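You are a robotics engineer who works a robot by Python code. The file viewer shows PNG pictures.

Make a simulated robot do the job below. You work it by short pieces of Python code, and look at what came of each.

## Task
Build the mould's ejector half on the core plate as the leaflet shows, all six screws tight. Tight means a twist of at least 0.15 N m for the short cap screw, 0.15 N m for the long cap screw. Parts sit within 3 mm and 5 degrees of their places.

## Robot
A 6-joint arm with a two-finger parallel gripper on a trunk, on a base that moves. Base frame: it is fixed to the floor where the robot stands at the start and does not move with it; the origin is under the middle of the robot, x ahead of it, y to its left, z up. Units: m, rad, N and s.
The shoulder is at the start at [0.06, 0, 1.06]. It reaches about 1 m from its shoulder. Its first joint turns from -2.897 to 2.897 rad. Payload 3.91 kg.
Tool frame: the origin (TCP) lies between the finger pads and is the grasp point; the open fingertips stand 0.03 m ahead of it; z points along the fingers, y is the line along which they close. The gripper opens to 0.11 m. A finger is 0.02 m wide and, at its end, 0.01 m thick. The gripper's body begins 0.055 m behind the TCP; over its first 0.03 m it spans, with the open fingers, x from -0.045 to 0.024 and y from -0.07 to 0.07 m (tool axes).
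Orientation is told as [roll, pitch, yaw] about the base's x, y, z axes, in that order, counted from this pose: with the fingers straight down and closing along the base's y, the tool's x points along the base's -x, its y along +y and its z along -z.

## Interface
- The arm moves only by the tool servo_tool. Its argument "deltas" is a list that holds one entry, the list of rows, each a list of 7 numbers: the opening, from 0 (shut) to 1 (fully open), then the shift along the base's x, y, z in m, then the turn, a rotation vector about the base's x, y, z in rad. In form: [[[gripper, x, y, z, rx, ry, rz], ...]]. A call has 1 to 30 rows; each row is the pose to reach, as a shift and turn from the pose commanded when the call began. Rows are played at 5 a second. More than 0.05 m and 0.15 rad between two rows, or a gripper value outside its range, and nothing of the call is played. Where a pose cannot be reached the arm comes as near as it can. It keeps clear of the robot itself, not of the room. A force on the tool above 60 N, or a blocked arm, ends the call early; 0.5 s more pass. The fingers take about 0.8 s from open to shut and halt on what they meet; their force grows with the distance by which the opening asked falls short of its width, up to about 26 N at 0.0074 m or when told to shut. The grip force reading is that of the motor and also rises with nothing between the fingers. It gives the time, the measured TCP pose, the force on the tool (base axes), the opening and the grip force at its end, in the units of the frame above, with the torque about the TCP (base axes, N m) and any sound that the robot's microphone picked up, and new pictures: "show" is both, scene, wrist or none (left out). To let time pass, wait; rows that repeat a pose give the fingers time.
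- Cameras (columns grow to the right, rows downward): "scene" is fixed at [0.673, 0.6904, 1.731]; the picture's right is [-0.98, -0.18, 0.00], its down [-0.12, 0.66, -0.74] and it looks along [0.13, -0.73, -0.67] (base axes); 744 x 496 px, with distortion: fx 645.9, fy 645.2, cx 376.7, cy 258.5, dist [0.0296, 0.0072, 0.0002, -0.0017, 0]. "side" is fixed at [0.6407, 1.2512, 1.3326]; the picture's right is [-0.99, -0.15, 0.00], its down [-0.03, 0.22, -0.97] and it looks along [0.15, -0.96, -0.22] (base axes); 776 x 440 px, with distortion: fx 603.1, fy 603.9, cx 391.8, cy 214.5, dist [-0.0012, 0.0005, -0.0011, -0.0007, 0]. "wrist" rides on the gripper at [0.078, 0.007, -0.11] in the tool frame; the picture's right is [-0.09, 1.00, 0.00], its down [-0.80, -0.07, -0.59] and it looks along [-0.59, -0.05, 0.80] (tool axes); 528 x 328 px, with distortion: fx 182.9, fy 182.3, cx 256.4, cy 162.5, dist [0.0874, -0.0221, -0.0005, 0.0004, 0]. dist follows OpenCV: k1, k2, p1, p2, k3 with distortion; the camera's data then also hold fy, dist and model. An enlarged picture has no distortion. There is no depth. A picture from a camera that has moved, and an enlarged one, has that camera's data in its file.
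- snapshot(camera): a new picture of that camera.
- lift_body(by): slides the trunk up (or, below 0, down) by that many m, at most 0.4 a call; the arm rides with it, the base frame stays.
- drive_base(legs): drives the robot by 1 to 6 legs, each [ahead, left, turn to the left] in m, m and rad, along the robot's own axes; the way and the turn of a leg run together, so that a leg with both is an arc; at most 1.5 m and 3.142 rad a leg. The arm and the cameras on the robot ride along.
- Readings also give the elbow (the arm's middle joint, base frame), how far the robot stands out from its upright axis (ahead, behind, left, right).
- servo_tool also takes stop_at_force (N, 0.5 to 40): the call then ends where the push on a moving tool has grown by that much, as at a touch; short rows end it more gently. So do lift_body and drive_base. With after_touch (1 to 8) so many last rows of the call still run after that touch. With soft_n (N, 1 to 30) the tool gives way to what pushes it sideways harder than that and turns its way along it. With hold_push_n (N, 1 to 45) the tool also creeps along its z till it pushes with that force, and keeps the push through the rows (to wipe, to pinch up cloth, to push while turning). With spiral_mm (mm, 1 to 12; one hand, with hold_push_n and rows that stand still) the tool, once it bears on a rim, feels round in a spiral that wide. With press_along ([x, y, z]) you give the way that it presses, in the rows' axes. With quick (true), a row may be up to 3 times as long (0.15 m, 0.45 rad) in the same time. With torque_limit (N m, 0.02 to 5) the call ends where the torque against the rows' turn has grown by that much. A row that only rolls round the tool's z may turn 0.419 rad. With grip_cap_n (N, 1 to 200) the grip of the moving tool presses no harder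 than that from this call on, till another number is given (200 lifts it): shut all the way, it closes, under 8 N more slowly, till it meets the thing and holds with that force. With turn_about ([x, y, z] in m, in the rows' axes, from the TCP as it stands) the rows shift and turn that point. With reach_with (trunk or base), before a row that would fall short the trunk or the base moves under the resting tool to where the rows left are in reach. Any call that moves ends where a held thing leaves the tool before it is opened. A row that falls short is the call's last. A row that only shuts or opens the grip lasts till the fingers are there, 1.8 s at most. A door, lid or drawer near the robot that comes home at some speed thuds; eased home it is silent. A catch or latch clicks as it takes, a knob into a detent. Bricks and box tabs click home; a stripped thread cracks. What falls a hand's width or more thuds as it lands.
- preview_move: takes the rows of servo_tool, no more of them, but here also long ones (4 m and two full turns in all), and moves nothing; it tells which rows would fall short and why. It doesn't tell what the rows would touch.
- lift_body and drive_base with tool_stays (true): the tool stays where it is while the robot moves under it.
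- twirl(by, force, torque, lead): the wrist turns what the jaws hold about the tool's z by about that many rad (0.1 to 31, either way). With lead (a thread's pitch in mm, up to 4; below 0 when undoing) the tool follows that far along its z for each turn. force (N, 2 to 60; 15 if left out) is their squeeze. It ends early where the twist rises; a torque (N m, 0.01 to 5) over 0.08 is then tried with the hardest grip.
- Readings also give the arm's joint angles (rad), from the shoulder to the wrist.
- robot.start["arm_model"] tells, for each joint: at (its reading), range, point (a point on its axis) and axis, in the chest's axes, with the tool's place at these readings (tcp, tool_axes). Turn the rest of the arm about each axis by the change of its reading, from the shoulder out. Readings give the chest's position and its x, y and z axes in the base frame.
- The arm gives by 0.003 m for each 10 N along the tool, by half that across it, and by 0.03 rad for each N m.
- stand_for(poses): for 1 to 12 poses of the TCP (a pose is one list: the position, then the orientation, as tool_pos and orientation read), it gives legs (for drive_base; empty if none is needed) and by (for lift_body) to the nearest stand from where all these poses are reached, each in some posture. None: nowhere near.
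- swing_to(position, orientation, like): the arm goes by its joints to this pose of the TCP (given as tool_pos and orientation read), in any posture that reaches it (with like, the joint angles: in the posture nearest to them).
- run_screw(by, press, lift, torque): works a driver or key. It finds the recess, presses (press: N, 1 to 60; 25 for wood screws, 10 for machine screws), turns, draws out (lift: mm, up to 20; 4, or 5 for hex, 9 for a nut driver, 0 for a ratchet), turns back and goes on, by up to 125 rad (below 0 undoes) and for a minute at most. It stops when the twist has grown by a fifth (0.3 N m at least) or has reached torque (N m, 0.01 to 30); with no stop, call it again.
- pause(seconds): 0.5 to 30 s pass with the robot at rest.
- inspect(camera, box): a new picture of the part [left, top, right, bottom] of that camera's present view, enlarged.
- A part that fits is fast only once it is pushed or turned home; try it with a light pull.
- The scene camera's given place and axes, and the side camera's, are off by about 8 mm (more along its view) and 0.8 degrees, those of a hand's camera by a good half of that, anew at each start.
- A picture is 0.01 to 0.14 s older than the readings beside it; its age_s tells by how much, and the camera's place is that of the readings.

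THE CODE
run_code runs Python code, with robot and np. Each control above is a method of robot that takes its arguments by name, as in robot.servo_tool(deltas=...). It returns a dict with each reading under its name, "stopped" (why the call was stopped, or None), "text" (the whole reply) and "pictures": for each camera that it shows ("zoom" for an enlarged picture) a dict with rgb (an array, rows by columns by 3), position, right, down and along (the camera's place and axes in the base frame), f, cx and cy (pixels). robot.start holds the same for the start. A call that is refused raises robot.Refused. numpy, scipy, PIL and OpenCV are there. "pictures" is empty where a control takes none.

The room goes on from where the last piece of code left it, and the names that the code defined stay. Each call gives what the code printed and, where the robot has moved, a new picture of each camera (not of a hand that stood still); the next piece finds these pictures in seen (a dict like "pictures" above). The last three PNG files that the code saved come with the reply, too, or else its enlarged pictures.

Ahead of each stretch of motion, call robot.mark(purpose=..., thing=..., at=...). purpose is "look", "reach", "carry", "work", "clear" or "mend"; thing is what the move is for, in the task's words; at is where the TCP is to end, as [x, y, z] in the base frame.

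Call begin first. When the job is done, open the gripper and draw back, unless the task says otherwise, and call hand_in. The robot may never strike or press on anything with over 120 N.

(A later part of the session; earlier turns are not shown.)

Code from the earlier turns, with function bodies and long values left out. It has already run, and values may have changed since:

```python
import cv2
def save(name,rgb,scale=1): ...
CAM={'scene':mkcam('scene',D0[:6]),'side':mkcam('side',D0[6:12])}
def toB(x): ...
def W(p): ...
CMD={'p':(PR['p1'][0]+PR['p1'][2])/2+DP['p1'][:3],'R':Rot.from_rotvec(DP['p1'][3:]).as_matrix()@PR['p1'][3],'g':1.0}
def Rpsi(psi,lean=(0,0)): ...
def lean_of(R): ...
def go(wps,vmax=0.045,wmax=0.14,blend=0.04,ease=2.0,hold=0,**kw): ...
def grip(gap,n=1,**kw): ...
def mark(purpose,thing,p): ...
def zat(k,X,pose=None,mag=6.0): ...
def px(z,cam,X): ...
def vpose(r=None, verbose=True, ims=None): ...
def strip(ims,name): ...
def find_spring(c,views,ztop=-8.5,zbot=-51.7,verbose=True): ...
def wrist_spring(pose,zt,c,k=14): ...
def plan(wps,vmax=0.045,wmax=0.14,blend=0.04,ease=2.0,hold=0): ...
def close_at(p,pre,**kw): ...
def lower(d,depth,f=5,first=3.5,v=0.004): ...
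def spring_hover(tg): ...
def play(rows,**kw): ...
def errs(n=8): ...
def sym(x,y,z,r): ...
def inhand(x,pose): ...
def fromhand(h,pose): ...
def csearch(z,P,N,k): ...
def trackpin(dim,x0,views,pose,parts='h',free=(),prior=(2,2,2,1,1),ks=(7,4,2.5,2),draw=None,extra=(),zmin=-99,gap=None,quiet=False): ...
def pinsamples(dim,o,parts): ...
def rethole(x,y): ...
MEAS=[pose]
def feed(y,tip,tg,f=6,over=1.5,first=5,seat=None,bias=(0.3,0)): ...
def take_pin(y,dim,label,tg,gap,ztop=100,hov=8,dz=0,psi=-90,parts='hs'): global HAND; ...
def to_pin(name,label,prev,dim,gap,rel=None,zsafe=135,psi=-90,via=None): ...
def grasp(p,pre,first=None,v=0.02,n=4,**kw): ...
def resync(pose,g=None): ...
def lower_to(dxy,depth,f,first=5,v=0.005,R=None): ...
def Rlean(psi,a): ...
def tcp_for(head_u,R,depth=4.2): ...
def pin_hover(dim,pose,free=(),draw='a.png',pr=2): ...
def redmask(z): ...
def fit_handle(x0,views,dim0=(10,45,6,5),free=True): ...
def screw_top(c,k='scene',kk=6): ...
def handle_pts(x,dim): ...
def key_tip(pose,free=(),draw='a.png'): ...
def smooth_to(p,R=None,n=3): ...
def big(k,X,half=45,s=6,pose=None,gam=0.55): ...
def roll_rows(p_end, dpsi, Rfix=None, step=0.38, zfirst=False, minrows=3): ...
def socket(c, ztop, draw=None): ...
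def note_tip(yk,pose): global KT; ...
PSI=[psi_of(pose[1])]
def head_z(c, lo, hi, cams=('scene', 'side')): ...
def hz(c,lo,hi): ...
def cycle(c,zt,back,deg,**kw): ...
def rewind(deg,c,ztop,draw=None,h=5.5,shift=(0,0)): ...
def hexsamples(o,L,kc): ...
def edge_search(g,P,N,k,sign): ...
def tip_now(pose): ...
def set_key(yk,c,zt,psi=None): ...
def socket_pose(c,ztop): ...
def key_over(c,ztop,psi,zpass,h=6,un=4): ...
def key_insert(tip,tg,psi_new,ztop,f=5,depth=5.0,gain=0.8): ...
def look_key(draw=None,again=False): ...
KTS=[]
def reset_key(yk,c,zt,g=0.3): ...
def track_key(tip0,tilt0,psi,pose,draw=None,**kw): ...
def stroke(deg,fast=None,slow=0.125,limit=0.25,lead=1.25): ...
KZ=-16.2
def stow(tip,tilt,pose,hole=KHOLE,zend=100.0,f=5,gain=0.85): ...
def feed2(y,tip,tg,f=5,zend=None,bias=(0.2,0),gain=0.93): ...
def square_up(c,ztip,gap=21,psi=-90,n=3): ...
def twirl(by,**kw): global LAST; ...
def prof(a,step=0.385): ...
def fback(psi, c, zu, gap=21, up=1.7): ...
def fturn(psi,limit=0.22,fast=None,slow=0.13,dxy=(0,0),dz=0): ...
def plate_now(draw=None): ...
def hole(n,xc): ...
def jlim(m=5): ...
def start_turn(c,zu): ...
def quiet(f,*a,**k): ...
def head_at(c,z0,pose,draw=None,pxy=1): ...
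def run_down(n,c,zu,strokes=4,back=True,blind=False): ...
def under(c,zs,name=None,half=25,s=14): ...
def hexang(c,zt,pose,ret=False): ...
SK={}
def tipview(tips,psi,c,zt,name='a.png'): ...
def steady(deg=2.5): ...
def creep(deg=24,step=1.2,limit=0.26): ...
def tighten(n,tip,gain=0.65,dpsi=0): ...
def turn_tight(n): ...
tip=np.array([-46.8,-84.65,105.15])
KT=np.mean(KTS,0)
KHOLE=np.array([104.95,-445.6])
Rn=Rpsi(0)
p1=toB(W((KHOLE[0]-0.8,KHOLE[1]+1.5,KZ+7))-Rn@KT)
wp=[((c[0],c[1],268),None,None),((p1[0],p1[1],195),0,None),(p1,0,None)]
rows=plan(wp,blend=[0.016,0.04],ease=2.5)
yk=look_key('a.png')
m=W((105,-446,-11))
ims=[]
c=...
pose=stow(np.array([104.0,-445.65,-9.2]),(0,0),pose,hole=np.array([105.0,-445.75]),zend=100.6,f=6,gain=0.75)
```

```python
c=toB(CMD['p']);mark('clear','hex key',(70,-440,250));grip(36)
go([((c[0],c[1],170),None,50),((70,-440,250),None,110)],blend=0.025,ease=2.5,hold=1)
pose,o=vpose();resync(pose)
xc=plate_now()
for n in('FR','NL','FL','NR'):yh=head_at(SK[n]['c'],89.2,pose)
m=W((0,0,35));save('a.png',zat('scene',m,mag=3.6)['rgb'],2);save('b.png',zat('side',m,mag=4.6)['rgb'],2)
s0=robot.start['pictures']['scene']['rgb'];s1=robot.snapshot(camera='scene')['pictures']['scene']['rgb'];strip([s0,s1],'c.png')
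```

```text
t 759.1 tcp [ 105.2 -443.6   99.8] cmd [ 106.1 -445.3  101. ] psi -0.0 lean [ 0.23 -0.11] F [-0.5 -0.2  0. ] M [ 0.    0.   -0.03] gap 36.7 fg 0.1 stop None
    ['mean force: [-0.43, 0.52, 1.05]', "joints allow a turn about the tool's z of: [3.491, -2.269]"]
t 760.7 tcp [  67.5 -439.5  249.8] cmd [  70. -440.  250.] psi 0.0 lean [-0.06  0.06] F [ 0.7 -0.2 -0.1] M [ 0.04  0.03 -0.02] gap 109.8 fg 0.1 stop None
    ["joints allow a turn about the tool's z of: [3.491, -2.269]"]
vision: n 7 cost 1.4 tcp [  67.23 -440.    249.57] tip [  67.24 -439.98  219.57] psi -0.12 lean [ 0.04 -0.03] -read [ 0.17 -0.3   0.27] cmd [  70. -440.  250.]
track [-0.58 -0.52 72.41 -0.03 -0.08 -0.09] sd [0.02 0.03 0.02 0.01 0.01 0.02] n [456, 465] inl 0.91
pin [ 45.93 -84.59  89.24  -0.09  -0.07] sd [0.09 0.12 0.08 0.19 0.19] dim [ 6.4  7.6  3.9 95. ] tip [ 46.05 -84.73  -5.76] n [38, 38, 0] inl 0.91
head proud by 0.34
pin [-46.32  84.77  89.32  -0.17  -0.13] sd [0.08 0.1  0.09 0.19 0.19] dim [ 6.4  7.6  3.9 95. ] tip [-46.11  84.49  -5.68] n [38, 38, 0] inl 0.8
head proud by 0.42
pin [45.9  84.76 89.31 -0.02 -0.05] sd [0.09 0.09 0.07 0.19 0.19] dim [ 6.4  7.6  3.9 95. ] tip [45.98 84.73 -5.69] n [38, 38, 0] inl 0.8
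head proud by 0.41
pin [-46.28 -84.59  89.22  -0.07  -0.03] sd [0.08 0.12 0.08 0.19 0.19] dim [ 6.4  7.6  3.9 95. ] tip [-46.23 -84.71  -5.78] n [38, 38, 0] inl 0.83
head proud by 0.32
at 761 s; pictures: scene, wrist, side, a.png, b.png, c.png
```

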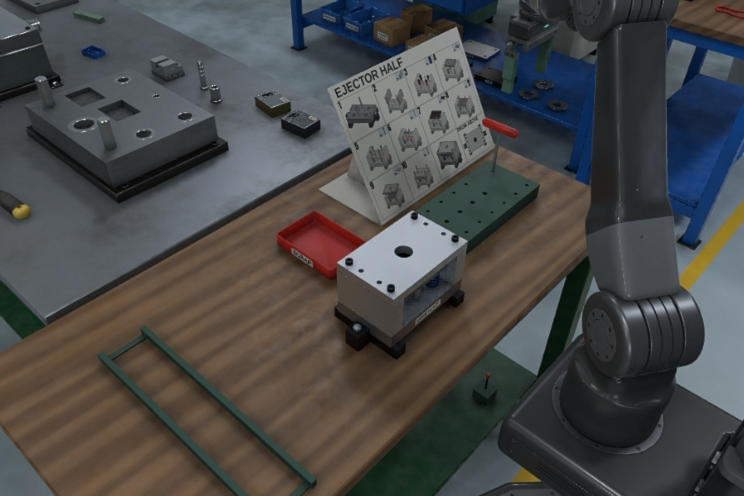

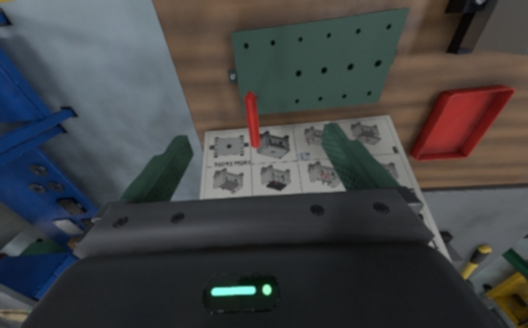

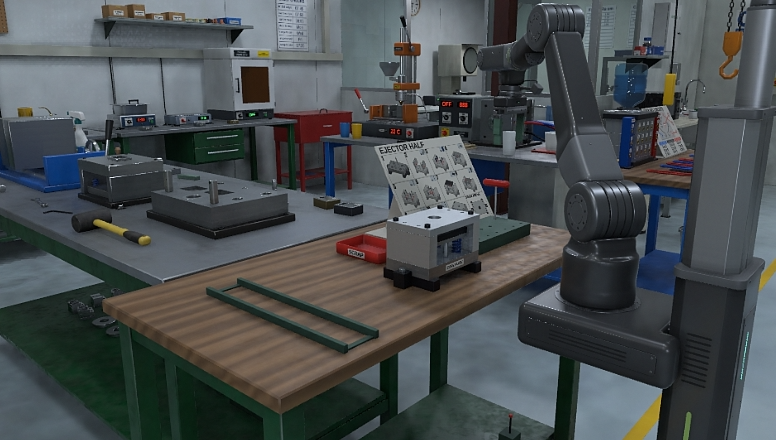

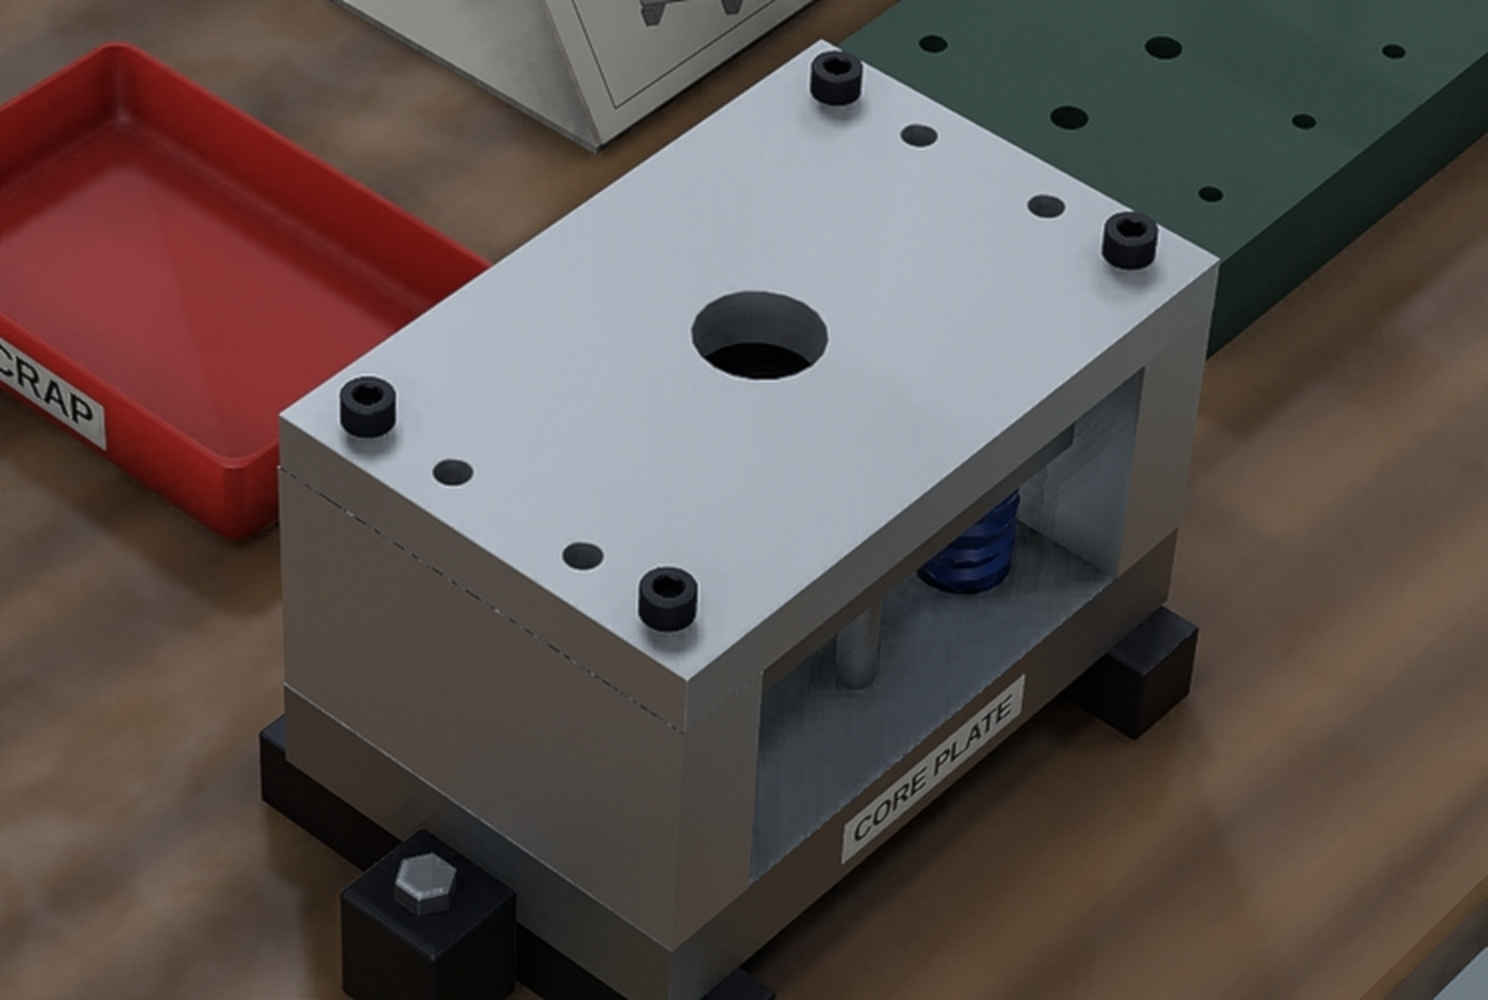

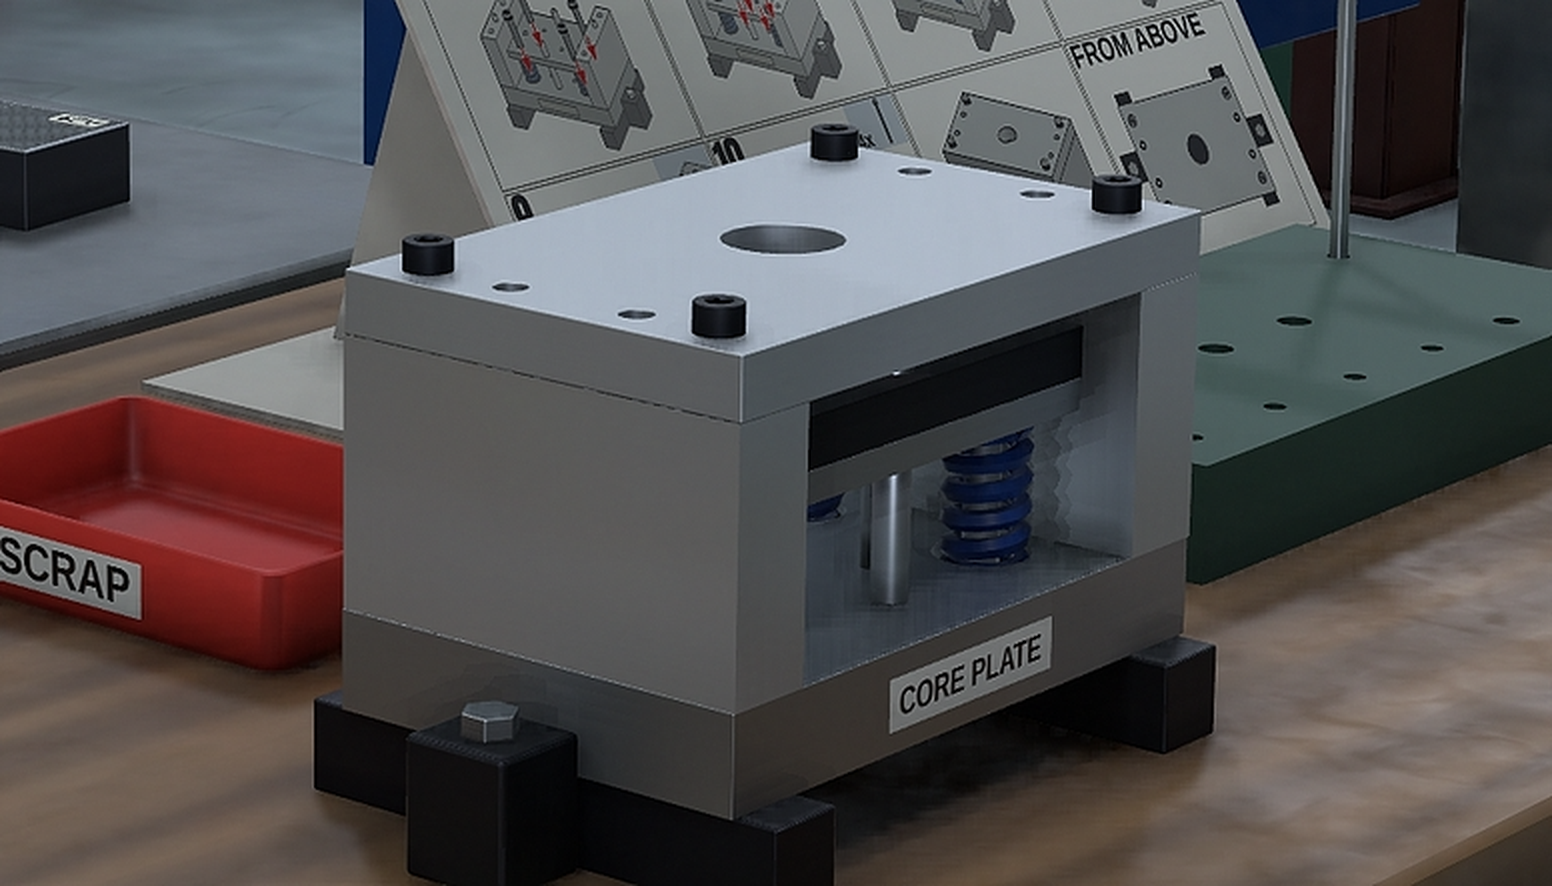

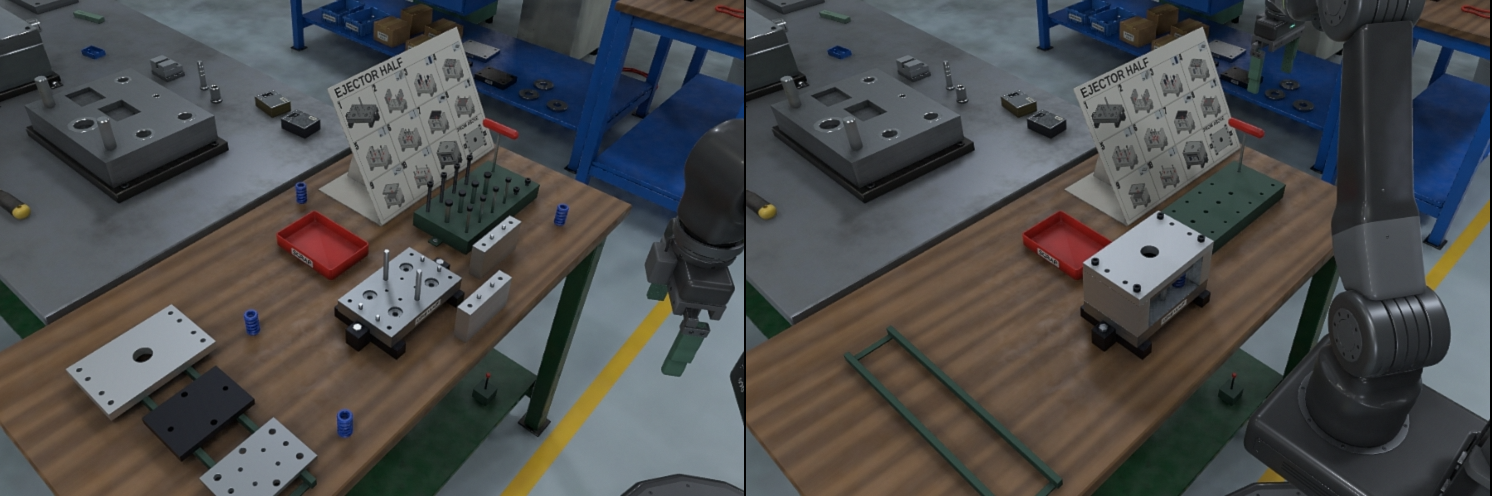

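Request:
hand_in()

```text
Handed in.
```

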